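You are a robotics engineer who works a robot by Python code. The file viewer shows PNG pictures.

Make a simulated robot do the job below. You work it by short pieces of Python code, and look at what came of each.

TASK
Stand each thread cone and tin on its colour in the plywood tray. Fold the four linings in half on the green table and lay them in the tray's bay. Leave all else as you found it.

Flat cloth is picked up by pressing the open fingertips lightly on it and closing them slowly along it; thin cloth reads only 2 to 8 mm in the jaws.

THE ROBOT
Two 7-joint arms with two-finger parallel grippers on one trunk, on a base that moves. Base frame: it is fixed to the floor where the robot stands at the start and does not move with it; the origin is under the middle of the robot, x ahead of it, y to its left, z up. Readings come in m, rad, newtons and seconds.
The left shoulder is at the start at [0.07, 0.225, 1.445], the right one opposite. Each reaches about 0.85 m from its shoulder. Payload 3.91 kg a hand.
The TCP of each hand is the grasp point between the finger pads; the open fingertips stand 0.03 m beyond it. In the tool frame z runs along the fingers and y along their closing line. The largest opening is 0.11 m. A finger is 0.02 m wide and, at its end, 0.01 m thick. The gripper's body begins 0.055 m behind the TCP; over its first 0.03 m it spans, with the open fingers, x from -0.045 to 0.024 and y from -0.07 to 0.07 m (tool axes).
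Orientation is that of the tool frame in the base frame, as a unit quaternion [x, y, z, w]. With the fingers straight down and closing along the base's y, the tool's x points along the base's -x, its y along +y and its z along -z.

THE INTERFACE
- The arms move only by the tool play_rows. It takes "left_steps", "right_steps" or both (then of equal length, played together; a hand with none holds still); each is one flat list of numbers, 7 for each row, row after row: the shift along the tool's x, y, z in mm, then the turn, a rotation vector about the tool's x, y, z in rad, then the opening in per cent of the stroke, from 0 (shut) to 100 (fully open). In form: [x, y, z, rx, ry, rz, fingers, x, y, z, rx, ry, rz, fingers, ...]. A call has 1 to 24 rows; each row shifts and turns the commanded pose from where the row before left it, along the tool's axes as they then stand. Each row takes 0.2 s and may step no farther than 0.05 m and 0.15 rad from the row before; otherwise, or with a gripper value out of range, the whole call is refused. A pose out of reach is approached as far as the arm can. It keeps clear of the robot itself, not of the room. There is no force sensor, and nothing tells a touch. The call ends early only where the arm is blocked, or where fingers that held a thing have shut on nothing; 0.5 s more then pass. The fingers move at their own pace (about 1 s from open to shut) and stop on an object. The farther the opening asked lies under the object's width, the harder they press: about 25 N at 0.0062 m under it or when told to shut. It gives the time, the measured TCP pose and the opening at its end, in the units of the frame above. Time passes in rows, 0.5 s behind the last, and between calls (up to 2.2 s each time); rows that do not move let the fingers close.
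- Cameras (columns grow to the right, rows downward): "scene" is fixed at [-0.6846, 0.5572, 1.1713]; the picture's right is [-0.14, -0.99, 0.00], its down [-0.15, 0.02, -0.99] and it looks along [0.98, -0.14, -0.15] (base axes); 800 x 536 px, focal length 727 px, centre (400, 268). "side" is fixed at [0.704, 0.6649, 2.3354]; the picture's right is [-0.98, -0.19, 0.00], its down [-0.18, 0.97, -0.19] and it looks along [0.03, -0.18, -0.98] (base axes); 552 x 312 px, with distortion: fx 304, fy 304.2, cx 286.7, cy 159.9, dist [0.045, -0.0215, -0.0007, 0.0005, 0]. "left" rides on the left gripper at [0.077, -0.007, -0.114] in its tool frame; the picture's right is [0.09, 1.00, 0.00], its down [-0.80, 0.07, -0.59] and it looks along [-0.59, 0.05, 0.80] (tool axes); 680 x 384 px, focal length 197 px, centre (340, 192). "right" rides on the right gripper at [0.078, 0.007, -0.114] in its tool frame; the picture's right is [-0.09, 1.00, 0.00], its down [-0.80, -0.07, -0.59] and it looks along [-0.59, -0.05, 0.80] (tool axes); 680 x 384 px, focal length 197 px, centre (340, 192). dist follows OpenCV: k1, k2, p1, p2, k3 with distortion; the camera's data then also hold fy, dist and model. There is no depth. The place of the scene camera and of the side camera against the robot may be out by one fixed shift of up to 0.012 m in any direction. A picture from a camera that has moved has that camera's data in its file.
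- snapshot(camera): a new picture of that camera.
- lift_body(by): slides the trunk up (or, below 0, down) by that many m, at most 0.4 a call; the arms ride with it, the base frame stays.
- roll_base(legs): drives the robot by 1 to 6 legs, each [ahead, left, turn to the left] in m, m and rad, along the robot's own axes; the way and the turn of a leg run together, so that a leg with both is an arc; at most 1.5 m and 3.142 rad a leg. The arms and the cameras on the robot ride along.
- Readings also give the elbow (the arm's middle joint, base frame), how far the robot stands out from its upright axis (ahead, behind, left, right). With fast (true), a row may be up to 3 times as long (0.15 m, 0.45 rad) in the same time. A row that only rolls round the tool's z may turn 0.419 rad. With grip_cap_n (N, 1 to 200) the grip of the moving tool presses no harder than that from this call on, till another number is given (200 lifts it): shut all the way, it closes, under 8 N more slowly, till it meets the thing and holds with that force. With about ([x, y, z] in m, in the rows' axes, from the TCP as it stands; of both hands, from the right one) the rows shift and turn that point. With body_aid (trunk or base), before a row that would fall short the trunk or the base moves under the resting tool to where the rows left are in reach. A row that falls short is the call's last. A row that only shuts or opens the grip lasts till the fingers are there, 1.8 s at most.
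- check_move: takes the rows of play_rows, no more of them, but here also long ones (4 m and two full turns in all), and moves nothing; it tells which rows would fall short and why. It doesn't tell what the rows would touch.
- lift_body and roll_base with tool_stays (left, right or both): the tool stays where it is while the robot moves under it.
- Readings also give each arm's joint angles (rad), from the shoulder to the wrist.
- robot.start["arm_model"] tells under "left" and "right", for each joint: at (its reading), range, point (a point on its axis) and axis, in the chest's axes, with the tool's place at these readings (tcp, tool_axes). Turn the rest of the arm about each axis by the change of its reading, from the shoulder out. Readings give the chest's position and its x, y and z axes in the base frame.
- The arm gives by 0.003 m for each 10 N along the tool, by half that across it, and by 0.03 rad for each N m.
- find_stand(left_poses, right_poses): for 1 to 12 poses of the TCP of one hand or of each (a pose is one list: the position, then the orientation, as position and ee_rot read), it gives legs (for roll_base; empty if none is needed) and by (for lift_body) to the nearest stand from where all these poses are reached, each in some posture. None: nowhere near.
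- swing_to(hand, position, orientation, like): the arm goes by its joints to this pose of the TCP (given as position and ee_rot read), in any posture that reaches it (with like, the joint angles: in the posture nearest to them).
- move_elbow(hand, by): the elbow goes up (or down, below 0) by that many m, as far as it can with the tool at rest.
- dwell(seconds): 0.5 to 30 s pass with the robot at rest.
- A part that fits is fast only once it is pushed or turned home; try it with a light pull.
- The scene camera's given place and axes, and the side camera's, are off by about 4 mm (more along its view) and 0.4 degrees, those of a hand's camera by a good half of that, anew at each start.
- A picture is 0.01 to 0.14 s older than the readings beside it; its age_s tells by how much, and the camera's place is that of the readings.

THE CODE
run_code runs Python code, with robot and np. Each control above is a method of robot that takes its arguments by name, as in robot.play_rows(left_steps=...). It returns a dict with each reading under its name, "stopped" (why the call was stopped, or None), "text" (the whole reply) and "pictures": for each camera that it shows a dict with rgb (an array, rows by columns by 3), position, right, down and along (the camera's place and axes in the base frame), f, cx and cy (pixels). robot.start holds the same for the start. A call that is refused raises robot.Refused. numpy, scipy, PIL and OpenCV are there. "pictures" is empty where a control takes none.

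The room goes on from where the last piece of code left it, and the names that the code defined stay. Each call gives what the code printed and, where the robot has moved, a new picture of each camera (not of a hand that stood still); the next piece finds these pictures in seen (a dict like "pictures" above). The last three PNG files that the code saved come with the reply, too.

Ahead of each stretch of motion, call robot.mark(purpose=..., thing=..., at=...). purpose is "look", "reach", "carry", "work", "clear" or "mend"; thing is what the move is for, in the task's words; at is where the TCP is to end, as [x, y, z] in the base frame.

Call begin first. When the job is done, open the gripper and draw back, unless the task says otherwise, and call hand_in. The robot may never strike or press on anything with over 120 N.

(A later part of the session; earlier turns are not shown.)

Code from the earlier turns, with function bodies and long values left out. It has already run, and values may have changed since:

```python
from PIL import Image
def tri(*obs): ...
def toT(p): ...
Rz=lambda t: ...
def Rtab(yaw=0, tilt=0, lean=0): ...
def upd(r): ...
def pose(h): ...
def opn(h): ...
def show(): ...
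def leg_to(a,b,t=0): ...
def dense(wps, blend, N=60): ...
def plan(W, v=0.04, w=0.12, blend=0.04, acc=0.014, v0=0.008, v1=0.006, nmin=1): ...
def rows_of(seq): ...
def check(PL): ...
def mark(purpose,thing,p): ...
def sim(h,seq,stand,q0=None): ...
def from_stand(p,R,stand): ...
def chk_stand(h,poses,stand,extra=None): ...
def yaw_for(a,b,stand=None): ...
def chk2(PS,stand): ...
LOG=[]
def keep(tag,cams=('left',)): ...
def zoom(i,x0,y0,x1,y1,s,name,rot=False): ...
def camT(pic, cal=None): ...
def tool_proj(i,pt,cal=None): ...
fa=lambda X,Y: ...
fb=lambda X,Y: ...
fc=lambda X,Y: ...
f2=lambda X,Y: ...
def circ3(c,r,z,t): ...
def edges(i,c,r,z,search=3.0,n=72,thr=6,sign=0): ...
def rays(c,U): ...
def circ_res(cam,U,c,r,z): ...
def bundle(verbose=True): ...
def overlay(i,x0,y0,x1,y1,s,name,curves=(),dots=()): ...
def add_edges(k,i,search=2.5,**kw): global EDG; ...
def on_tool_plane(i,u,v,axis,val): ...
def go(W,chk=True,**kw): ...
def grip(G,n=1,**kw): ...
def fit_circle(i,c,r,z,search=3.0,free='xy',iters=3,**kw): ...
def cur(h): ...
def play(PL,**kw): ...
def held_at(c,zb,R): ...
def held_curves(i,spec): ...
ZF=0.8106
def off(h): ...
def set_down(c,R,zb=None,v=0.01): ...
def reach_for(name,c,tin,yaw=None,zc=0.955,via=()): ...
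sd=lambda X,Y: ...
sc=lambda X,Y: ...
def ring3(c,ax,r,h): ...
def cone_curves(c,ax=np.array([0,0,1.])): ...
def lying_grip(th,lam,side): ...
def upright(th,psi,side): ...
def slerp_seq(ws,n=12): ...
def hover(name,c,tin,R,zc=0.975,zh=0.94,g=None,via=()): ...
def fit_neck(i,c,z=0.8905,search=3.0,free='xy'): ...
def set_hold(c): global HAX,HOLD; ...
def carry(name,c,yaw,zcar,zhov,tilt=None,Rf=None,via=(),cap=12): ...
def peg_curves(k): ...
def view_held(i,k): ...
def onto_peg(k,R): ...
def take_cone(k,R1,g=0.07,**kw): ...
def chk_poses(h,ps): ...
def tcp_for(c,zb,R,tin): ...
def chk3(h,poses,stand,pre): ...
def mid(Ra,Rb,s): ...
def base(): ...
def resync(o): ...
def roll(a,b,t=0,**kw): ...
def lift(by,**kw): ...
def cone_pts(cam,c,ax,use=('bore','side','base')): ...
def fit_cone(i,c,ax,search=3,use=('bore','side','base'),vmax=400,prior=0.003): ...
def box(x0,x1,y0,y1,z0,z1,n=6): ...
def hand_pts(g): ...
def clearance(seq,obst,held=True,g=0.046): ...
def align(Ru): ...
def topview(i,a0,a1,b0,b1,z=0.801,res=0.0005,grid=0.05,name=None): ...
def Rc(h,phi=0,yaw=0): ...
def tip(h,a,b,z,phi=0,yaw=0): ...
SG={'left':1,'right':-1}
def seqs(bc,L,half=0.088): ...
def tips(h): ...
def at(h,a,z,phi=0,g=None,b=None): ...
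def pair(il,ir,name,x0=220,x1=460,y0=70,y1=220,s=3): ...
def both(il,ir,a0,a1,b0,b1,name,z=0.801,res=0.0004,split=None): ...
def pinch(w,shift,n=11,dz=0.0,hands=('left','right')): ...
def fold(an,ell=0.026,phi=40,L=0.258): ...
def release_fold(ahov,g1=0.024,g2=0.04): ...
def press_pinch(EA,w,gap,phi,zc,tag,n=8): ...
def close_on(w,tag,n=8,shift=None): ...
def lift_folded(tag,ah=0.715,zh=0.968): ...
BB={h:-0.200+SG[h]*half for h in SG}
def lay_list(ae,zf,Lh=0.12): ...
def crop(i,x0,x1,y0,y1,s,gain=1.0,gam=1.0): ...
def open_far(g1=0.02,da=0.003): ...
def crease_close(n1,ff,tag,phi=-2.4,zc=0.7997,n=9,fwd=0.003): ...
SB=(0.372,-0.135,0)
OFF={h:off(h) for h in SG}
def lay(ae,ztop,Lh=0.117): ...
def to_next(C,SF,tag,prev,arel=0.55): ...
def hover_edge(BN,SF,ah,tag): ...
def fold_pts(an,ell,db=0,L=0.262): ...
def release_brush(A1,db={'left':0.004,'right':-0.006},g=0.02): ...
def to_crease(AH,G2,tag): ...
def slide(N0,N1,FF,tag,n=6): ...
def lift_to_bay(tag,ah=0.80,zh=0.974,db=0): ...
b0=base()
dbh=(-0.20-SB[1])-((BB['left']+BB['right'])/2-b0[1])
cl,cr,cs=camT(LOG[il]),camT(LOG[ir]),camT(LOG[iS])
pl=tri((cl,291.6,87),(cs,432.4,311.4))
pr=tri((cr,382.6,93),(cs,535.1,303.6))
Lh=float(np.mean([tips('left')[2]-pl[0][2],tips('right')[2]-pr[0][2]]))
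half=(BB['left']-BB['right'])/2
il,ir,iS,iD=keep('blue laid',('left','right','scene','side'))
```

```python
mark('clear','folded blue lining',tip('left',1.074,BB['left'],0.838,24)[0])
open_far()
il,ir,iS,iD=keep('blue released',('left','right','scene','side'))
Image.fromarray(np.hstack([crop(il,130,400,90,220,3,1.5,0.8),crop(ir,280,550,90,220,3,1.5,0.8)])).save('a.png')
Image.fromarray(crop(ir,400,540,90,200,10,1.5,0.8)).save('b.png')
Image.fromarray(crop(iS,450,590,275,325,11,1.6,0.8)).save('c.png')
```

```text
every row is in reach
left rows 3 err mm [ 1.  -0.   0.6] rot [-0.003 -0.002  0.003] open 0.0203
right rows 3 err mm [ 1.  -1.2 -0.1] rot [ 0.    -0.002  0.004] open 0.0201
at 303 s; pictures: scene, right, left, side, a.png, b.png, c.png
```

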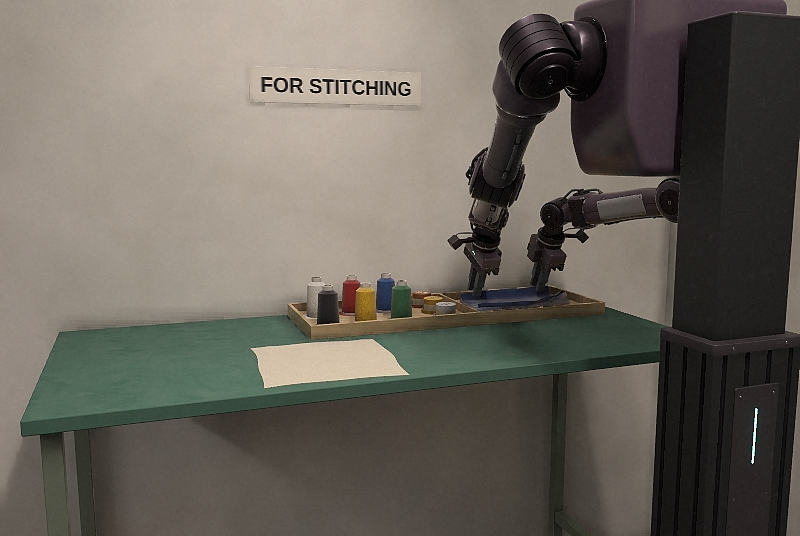

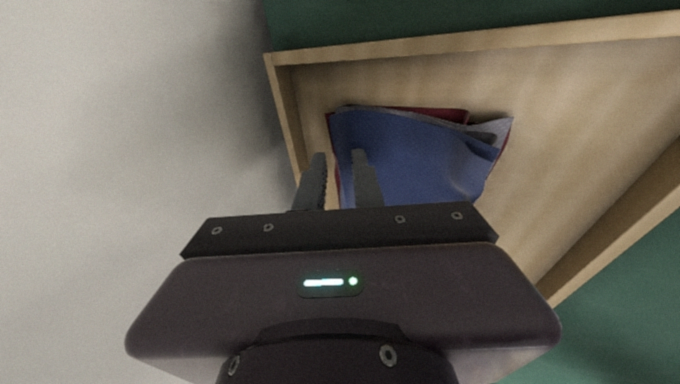

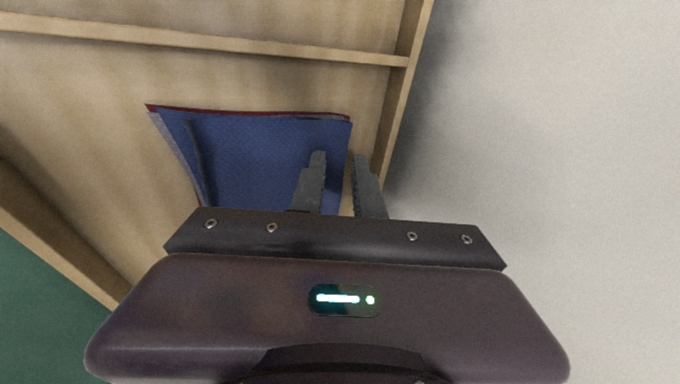

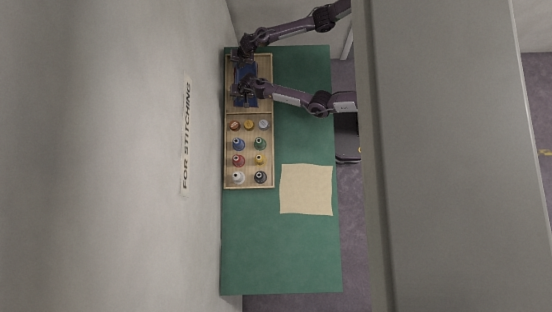

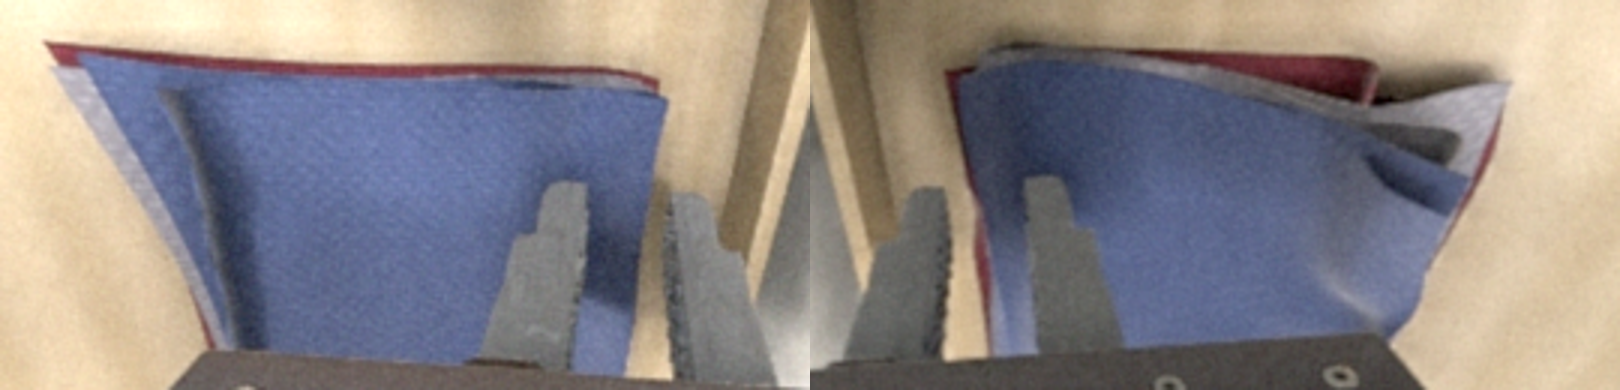

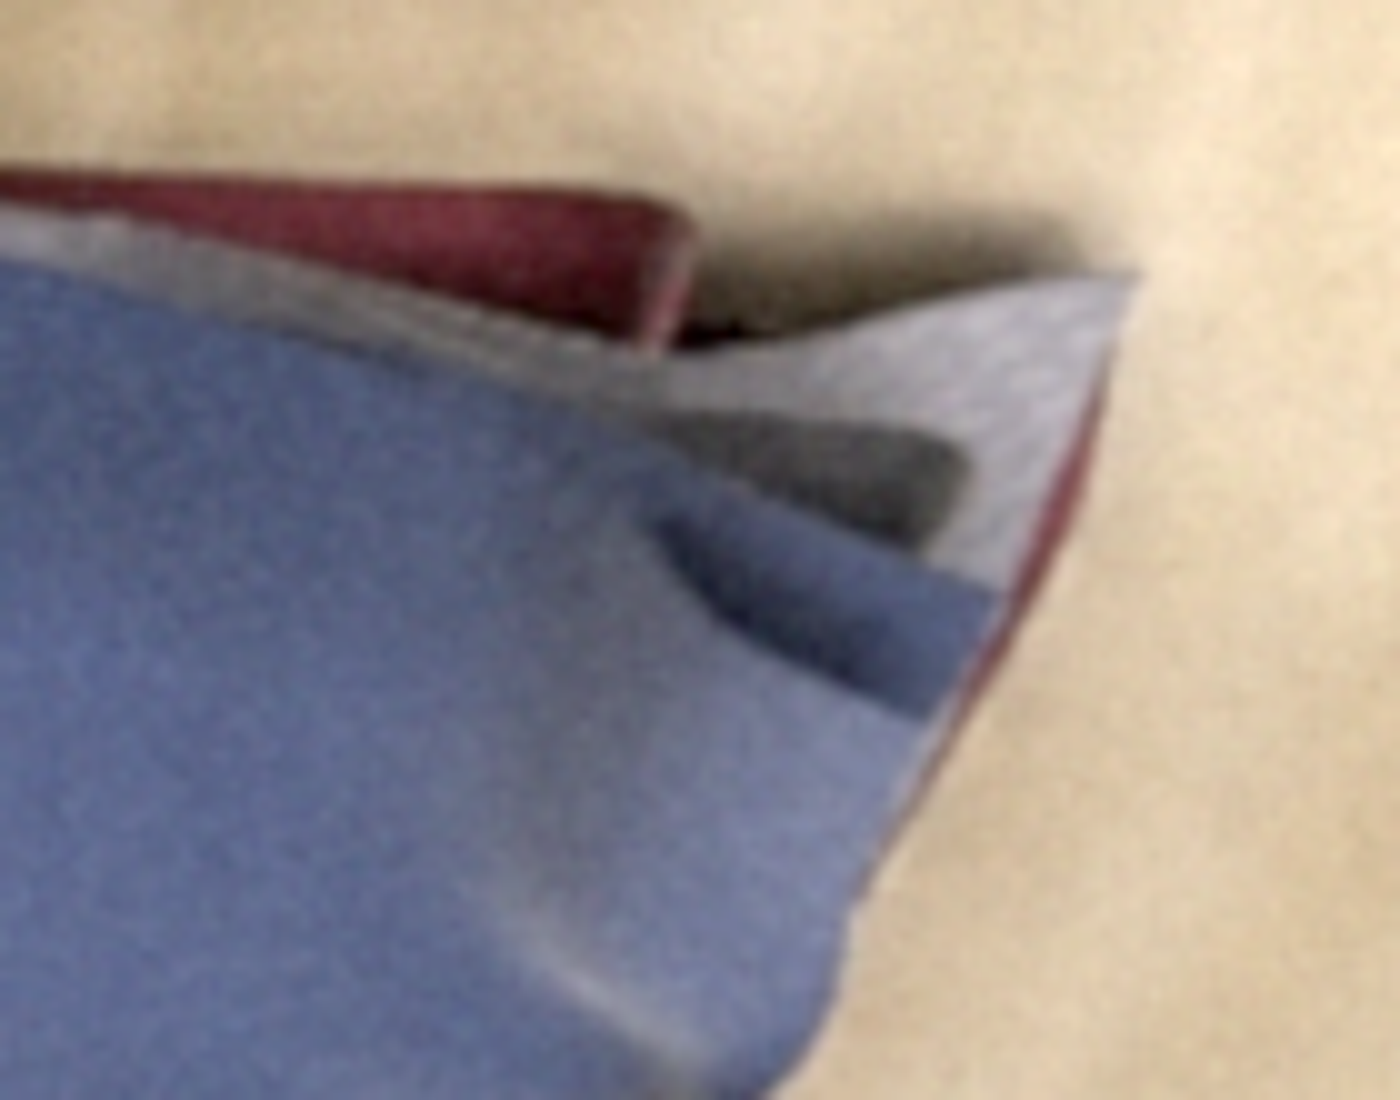

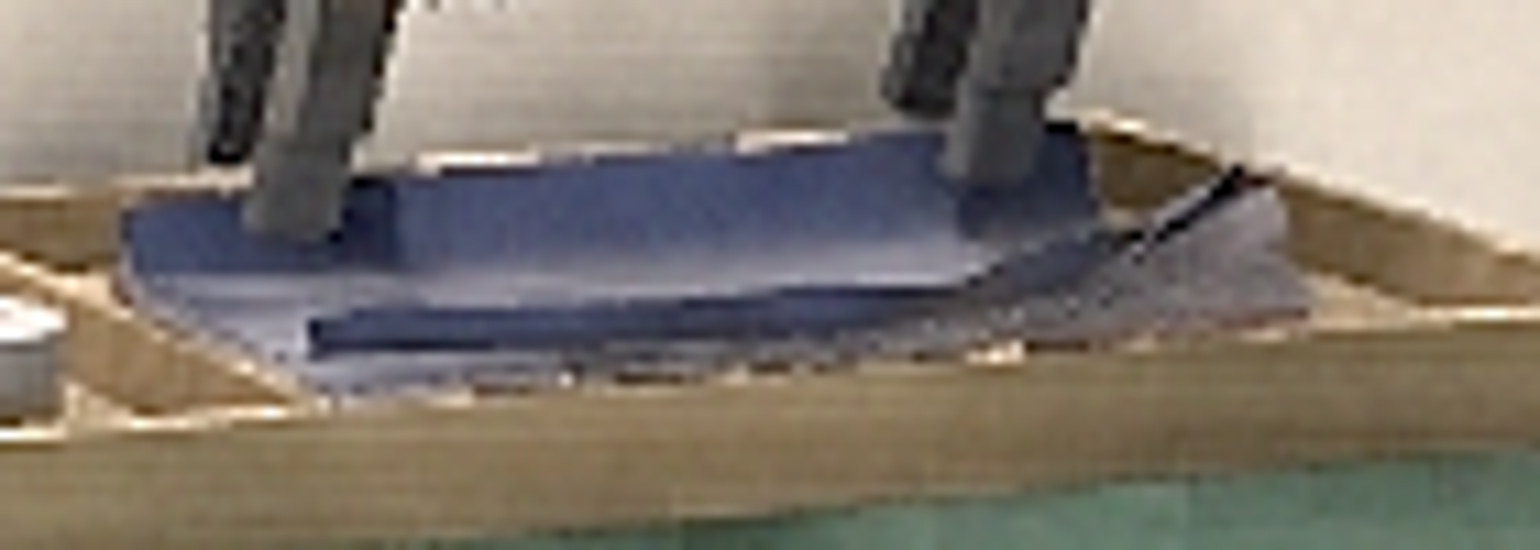

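```python
CREAM=dict(NL=(0.597,0.497),NR=(0.584,0.248),FL=(0.8595,0.481),FR=(0.844,0.232))
SF=(0.28,0.365,0)
def to_next(C,SF,prev,arel=0.50,z=0.885):
    bc=(C['FL'][1]+C['FR'][1])/2; half=(C['FL'][1]-C['FR'][1])/2-0.033
    b0=base(); db=b0[1]-SF[1]; BN={'left':bc+half,'right':bc-half}; ae=b0[0]+arel
    mark('clear',prev,tip('left',ae,BN['left']+db,z,0)[0])
    W={h:[at(h,1.066,tips(h)[2]+0.036,22,0.024),at(h,0.99,0.898,11,0.03,b=(BB[h]*0.6+0.4*(BN[h]+db))),at(h,ae,z,0,0.036,b=BN[h]+db)] for h in SG}
    go(W,v=[0.018,0.03,0.03],blend=0.03,acc=0.008,v0=0.006)
    return BN,keep(prev+' in bay',('left','right','scene','side'))
BN,(il,ir,iS,iD)=to_next(CREAM,SF,'folded blue lining')
Image.fromarray(topview(ir,0.87,1.14,-0.38,-0.02,ZF+0.012,0.0004)).save('c.png')
mark('reach','cream lining',tip('left',0.85,BN['left'],0.801,-1.5)[0])
roll(*SF);BB.update(BN);OFF.update({h:off(h) for h in SG})
AH={'left':0.849,'right':0.837}
go({h:[at(h,AH[h]-0.008,0.862,-1,0.036),at(h,AH[h],0.842,-1.2,0.036)] for h in SG},v=0.018,blend=0.02,acc=0.006,v0=0.005,v1=0.003)
OFF.update({h:off(h) for h in SG});show()
il,ir=keep('cream hover',('left','right'))
both(il,ir,0.56,0.90,0.205,0.525,'b.png',res=0.0004,split=0.358)
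both(il,ir,0.81,0.90,0.21,0.51,'a.png',res=0.0002,split=0.358)
```

```text
left rows 11 err mm [0.5 0.2 0.5] rot [0.    0.    0.003] open 0.0353
right rows 11 err mm [ 0.4 -0.9  0.4] rot [ 0.004 -0.005  0.003] open 0.0352
rolled [0.2807 0.3587 0.003 ] None
left rows 7 err mm [0.5 1.2 0.6] rot [-0.003 -0.001  0.003] open 0.0353
right rows 7 err mm [0.5 0.2 0.7] rot [ 0.002 -0.001  0.003] open 0.0352
left [0.8497 0.449  0.872 ] z [-0.0203 -0.0036 -0.9998] y [ 0.9998  0.0034 -0.0203] open 0.0353 q [ 0.49 -0.13 -0.2   1.1  -0.15 -1.62 -1.18] elb [0.5018 0.5446 1.072 ]
right [0.8377 0.2661 0.8722] z [-0.0197  0.0021 -0.9998] y [-0.9998 -0.0034  0.0197] open 0.0352 q [ 0.44 -0.11 -0.19  1.18 -0.2  -1.64 -1.15] elb [0.4893 0.1729 1.064 ]
base [0.2816 0.3607 0.0031] chest z 1.3254 stopped None t 313.5
at 314 s; pictures: scene, right, left, side, c.png, b.png, a.png
```

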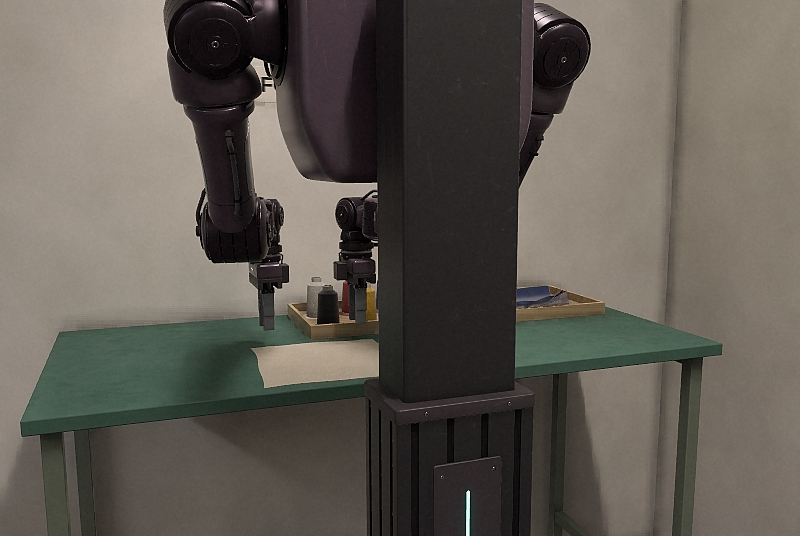

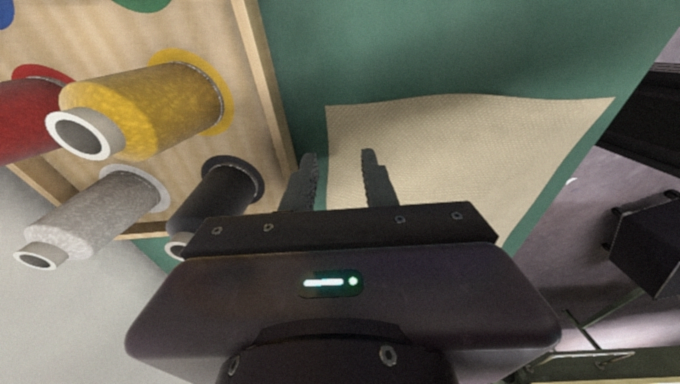

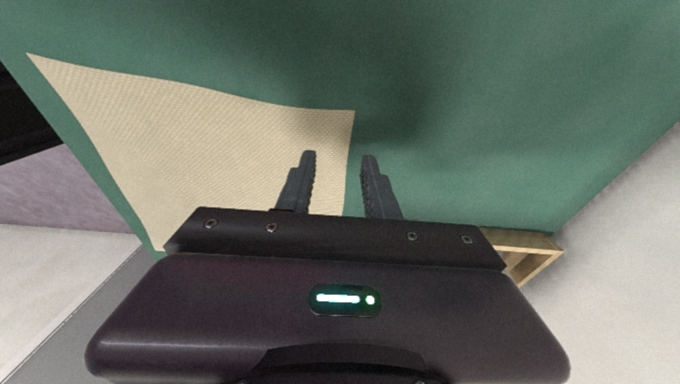

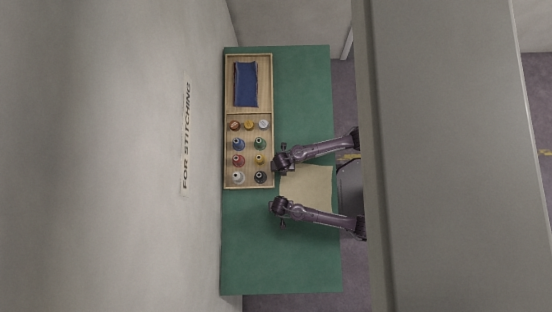

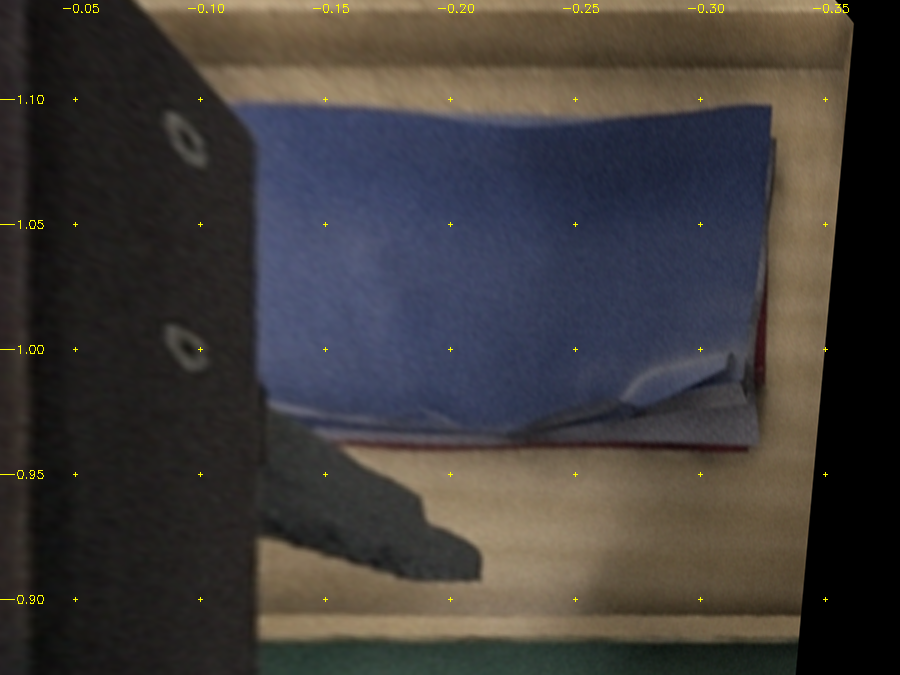

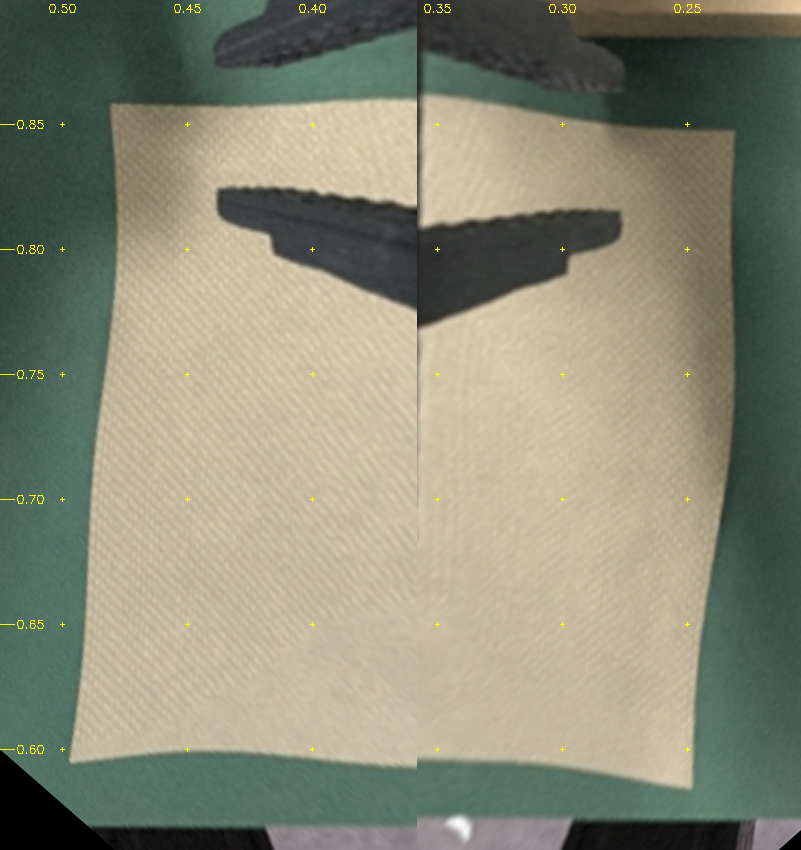

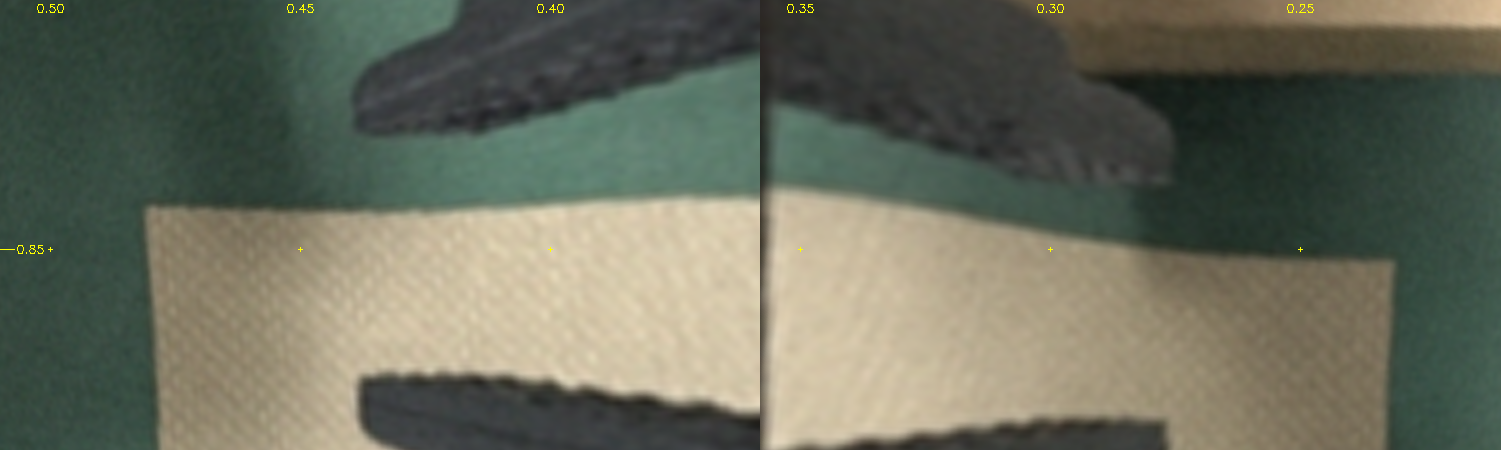

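```python
BB.update(left=0.448,right=0.264)
NE={'left':0.832,'right':0.8212};FE={'left':0.865,'right':0.8552}
mark('reach','cream lining',tip('left',0.8485,BB['left'],0.801,-1.3)[0])
go({h:[at(h,(NE[h]+FE[h])/2,0.815,-1.3,FE[h]-NE[h]),at(h,(NE[h]+FE[h])/2,0.7993,-1.3,FE[h]-NE[h])] for h in SG},v=[0.016,0.008],v1=0.002,acc=0.005,blend=0.006)
for h in SG: print(h,'pressed',tips(h),np.round((off(h)-OFF[h])*1000,1),opn(h),np.degrees(np.arcsin(pose(h)[1][0,2])))
il,ir=keep('cream pressed',('left','right'));pair(il,ir,'b.png',280,400,90,180,6)
```

```text
left rows 5 err mm [0.8 1.8 2.2] rot [-0.002 -0.004  0.003] open 0.0325
right rows 5 err mm [0.4 0.7 2.2] rot [ 0.002 -0.006  0.003] open 0.0352
left pressed [0.8488 0.4486 0.8009] [0.2 0.6 1.6] 0.0325 -1.0729370175291897
right pressed [0.8382 0.2646 0.8008] [-0.1  0.5  1.5] 0.0352 -0.9670483300609957
at 315 s; pictures: scene, right, left, side, b.png
```

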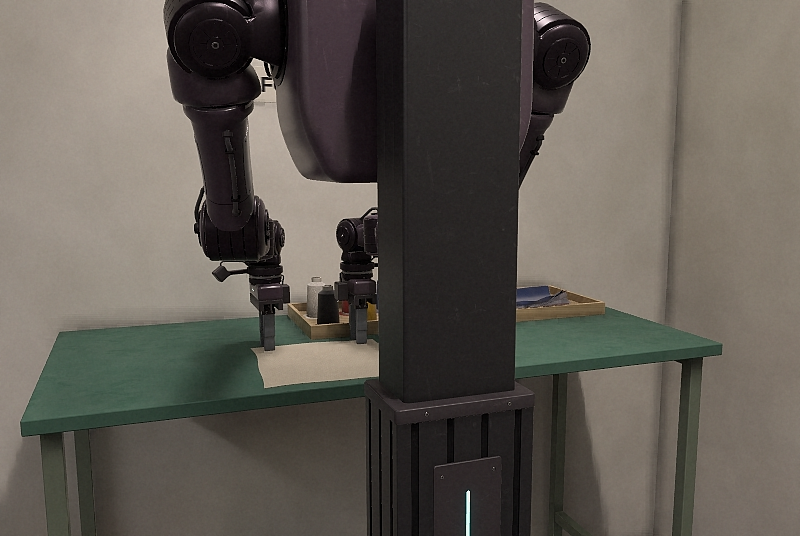

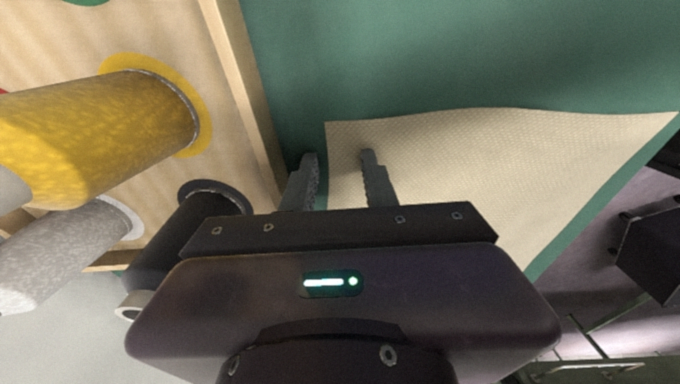

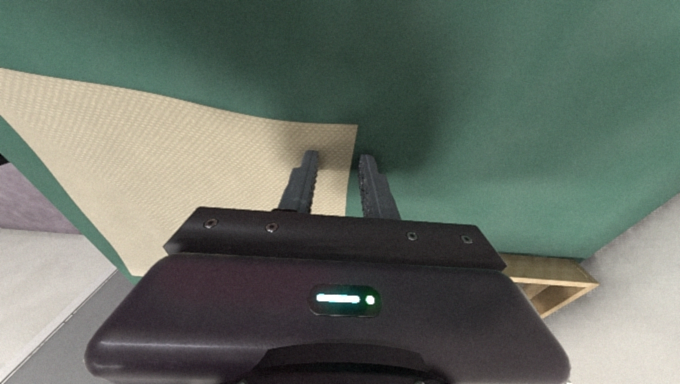

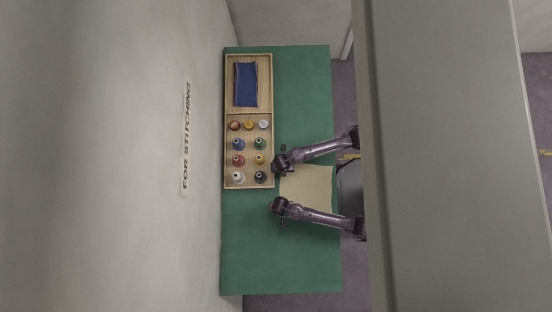

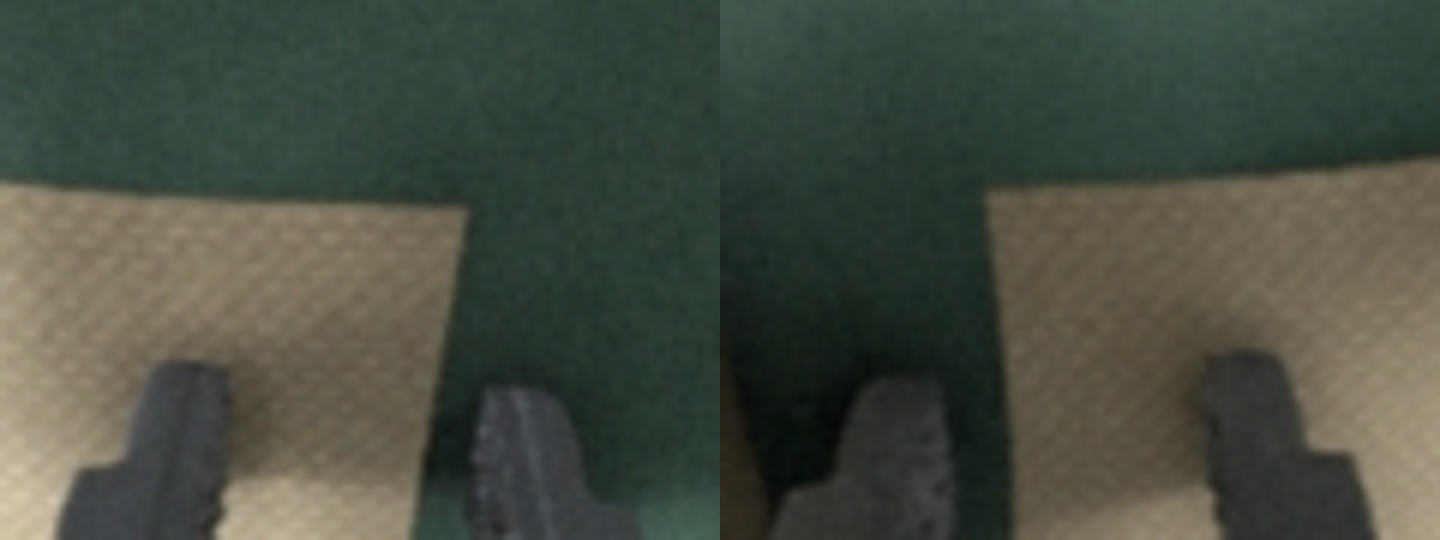

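```python
mark('work','cream lining',tip('left',0.835,BB['left'],0.801,-1.3)[0])
n=8;PL={}
for h in SG:
    p,R,w=cur(h);gs=np.r_[np.linspace(w,0,n+1)[1:],0,0];ss=np.r_[0,np.linspace(0,1,n+1)[1:],1]
    PL[h]=[(p,R,w)]+[(p+np.array([-(w/2-0.0015)*s,0,0]),R,g) for s,g in zip(ss,gs)]
play(PL,grip_cap_n=200)
for h in SG: print(h,'pinched',tips(h),np.round((off(h)-OFF[h])*1000,1),opn(h))
il,ir,iS=keep('cream pinched',('left','right','scene'))
pair(il,ir,'a.png',280,400,90,190,6)
both(il,ir,0.56,0.90,0.205,0.525,'b.png',res=0.0004,split=0.358)
Image.fromarray(crop(iS,235,395,315,395,9,1.2,0.9)).save('c.png')
```

```text
left rows 10 err mm [1.8 0.5 2.6] rot [-0.007 -0.005  0.003] open 0.0023
right rows 10 err mm [2.1 1.3 2.4] rot [ 0.001 -0.001  0.003] open 0.0023
left pinched [0.8349 0.4471 0.8013] [ 1.2 -0.7  2. ] 0.0023
right pinched [0.8243 0.2651 0.801 ] [1.6 1.1 1.7] 0.0023
at 318 s; pictures: scene, right, left, side, a.png, b.png, c.png
```

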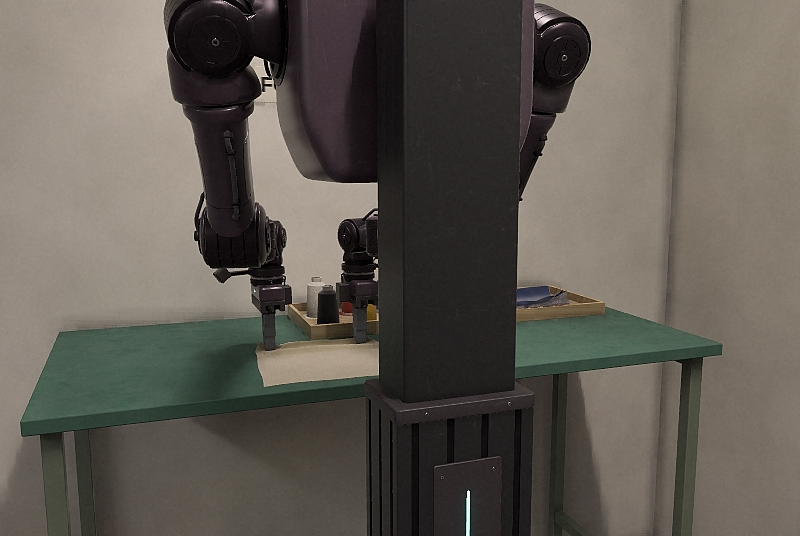

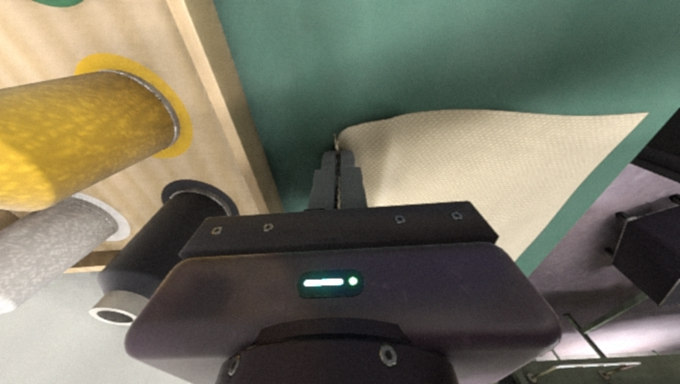

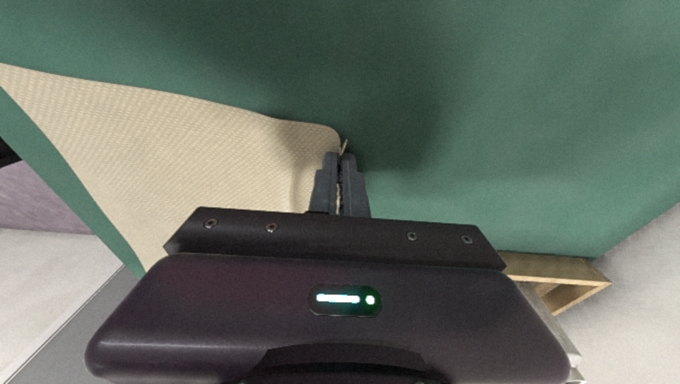

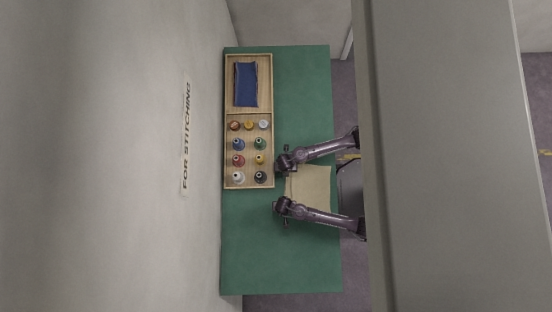

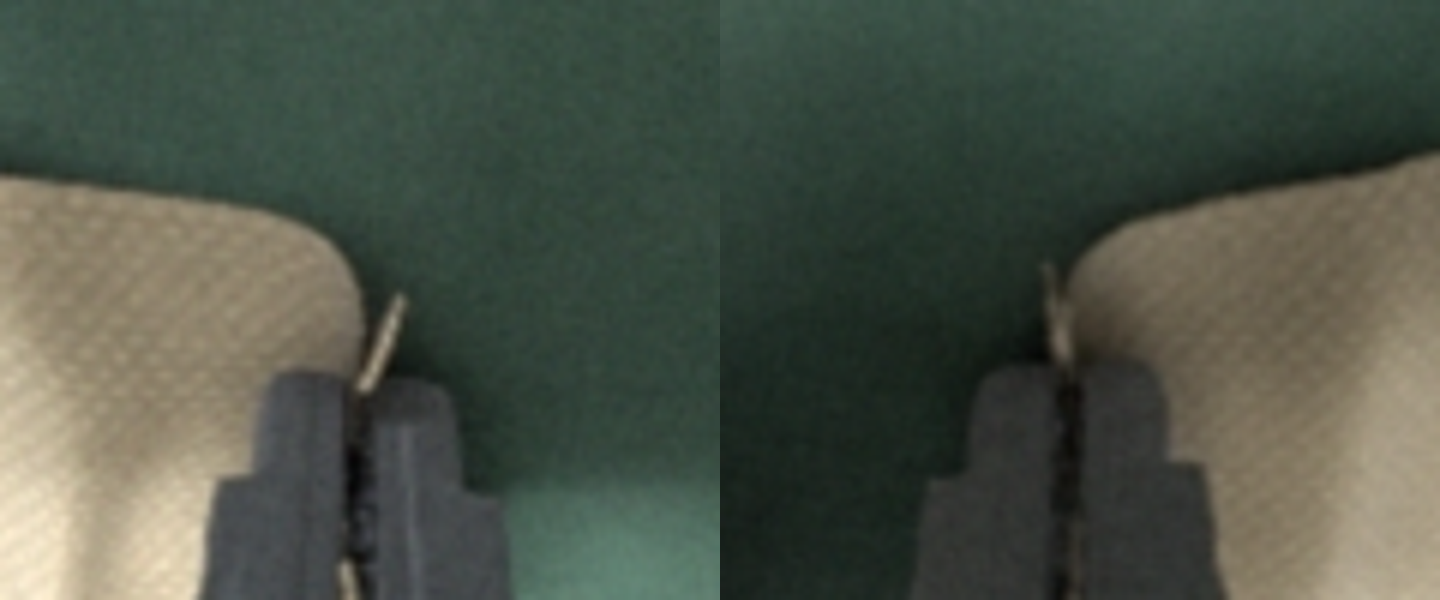

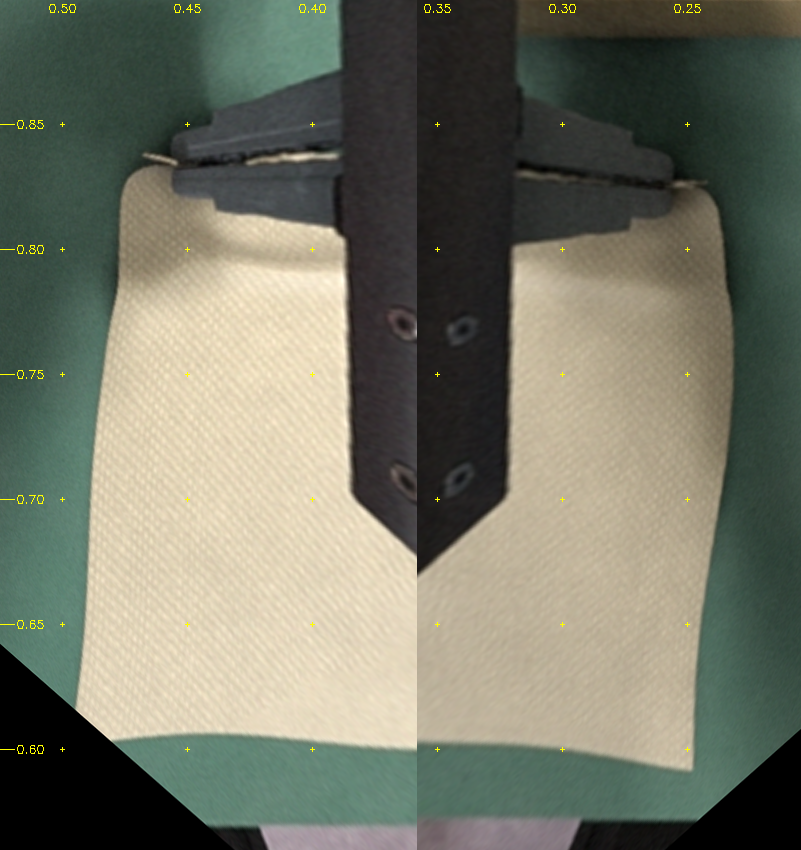

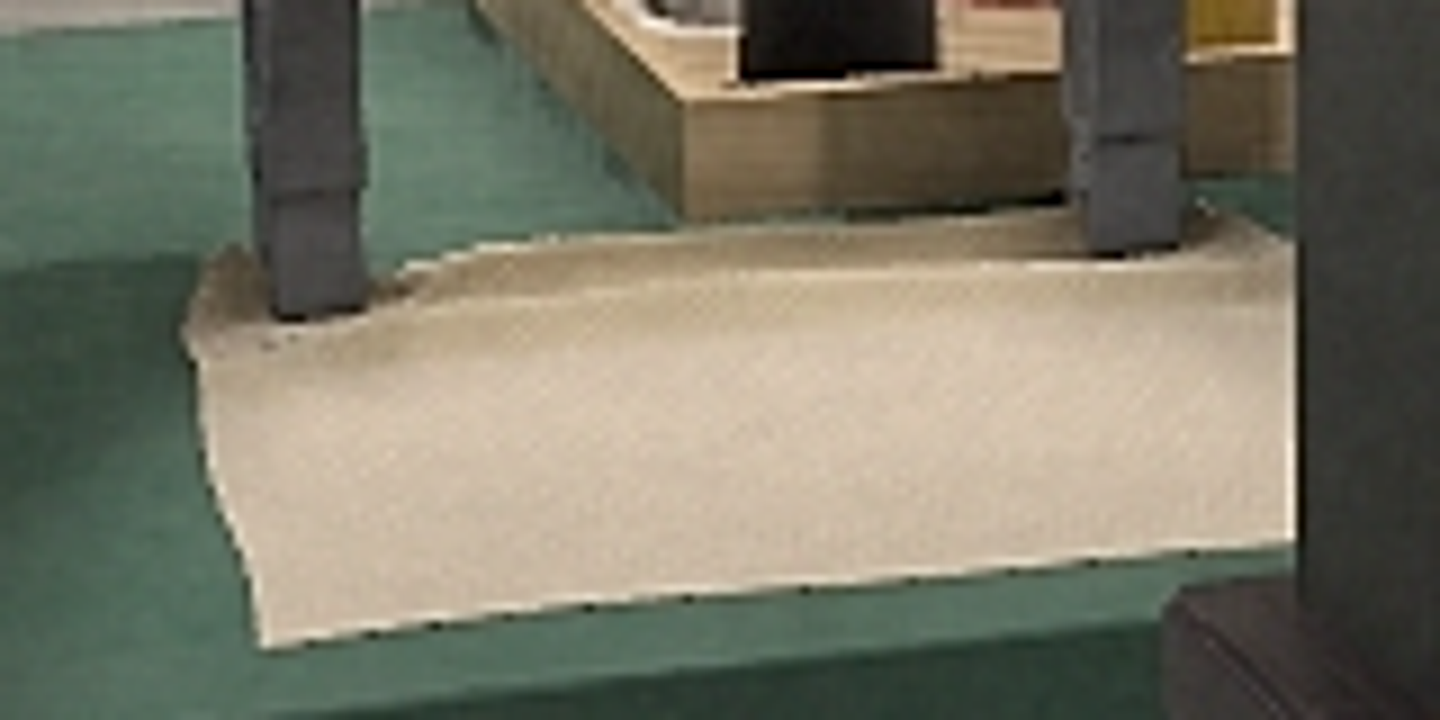

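```python
AN={'left':0.603,'right':0.593};ELL={'left':0.022,'right':0.022};DB=0.016
mark('work','cream lining',tip('left',0.624,BB['left']+DB,0.818,40)[0])
W=fold_pts(AN,ELL,DB)
W={h:[at(h,tips(h)[0]-0.005,0.816,-1)]+W[h]+[at(h,AN[h]+0.0205,0.818,40,b=BB[h]+DB)] for h in SG}
go(W,v=[0.009,0.018,0.02,0.02,0.016,0.009],blend=0.025,acc=0.006,v0=0.003,v1=0.003)
for h in SG: BB[h]+=DB
il,ir,iS=keep('cream down',('left','right','scene'))
pair(il,ir,'a.png',250,430,70,210,5)
both(il,ir,0.55,0.78,0.21,0.53,'b.png',res=0.0003,split=0.372)
Image.fromarray(crop(iS,235,395,325,405,9,1.2,0.9)).save('c.png');show()
```

```text
left rows 21 err mm [0.1 0.8 0.7] rot [-0.002  0.003 -0.002] open 0.0023
right rows 21 err mm [1.2 0.8 1.9] rot [-0.003  0.003  0.001] open 0.0023
left [0.6038 0.4636 0.8411] z [ 0.6404 -0.0029 -0.7681] y [0.7681 0.0001 0.6404] open 0.0023 q [ 0.52  0.7  -1.93  1.97  1.08 -1.12 -0.74] elb [0.4586 0.7667 1.113 ]
right [0.5949 0.2806 0.8422] z [ 0.6403 -0.002  -0.7681] y [-0.7681 -0.0027 -0.6403] open 0.0023 q [ 0.95  0.51 -2.38  1.97  0.92 -1.35 -0.21] elb [0.5559 0.0021 1.157 ]
base [0.2789 0.3608 0.0031] chest z 1.3249 stopped None t 322.2
at 322 s; pictures: scene, right, left, side, a.png, b.png, c.png
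```

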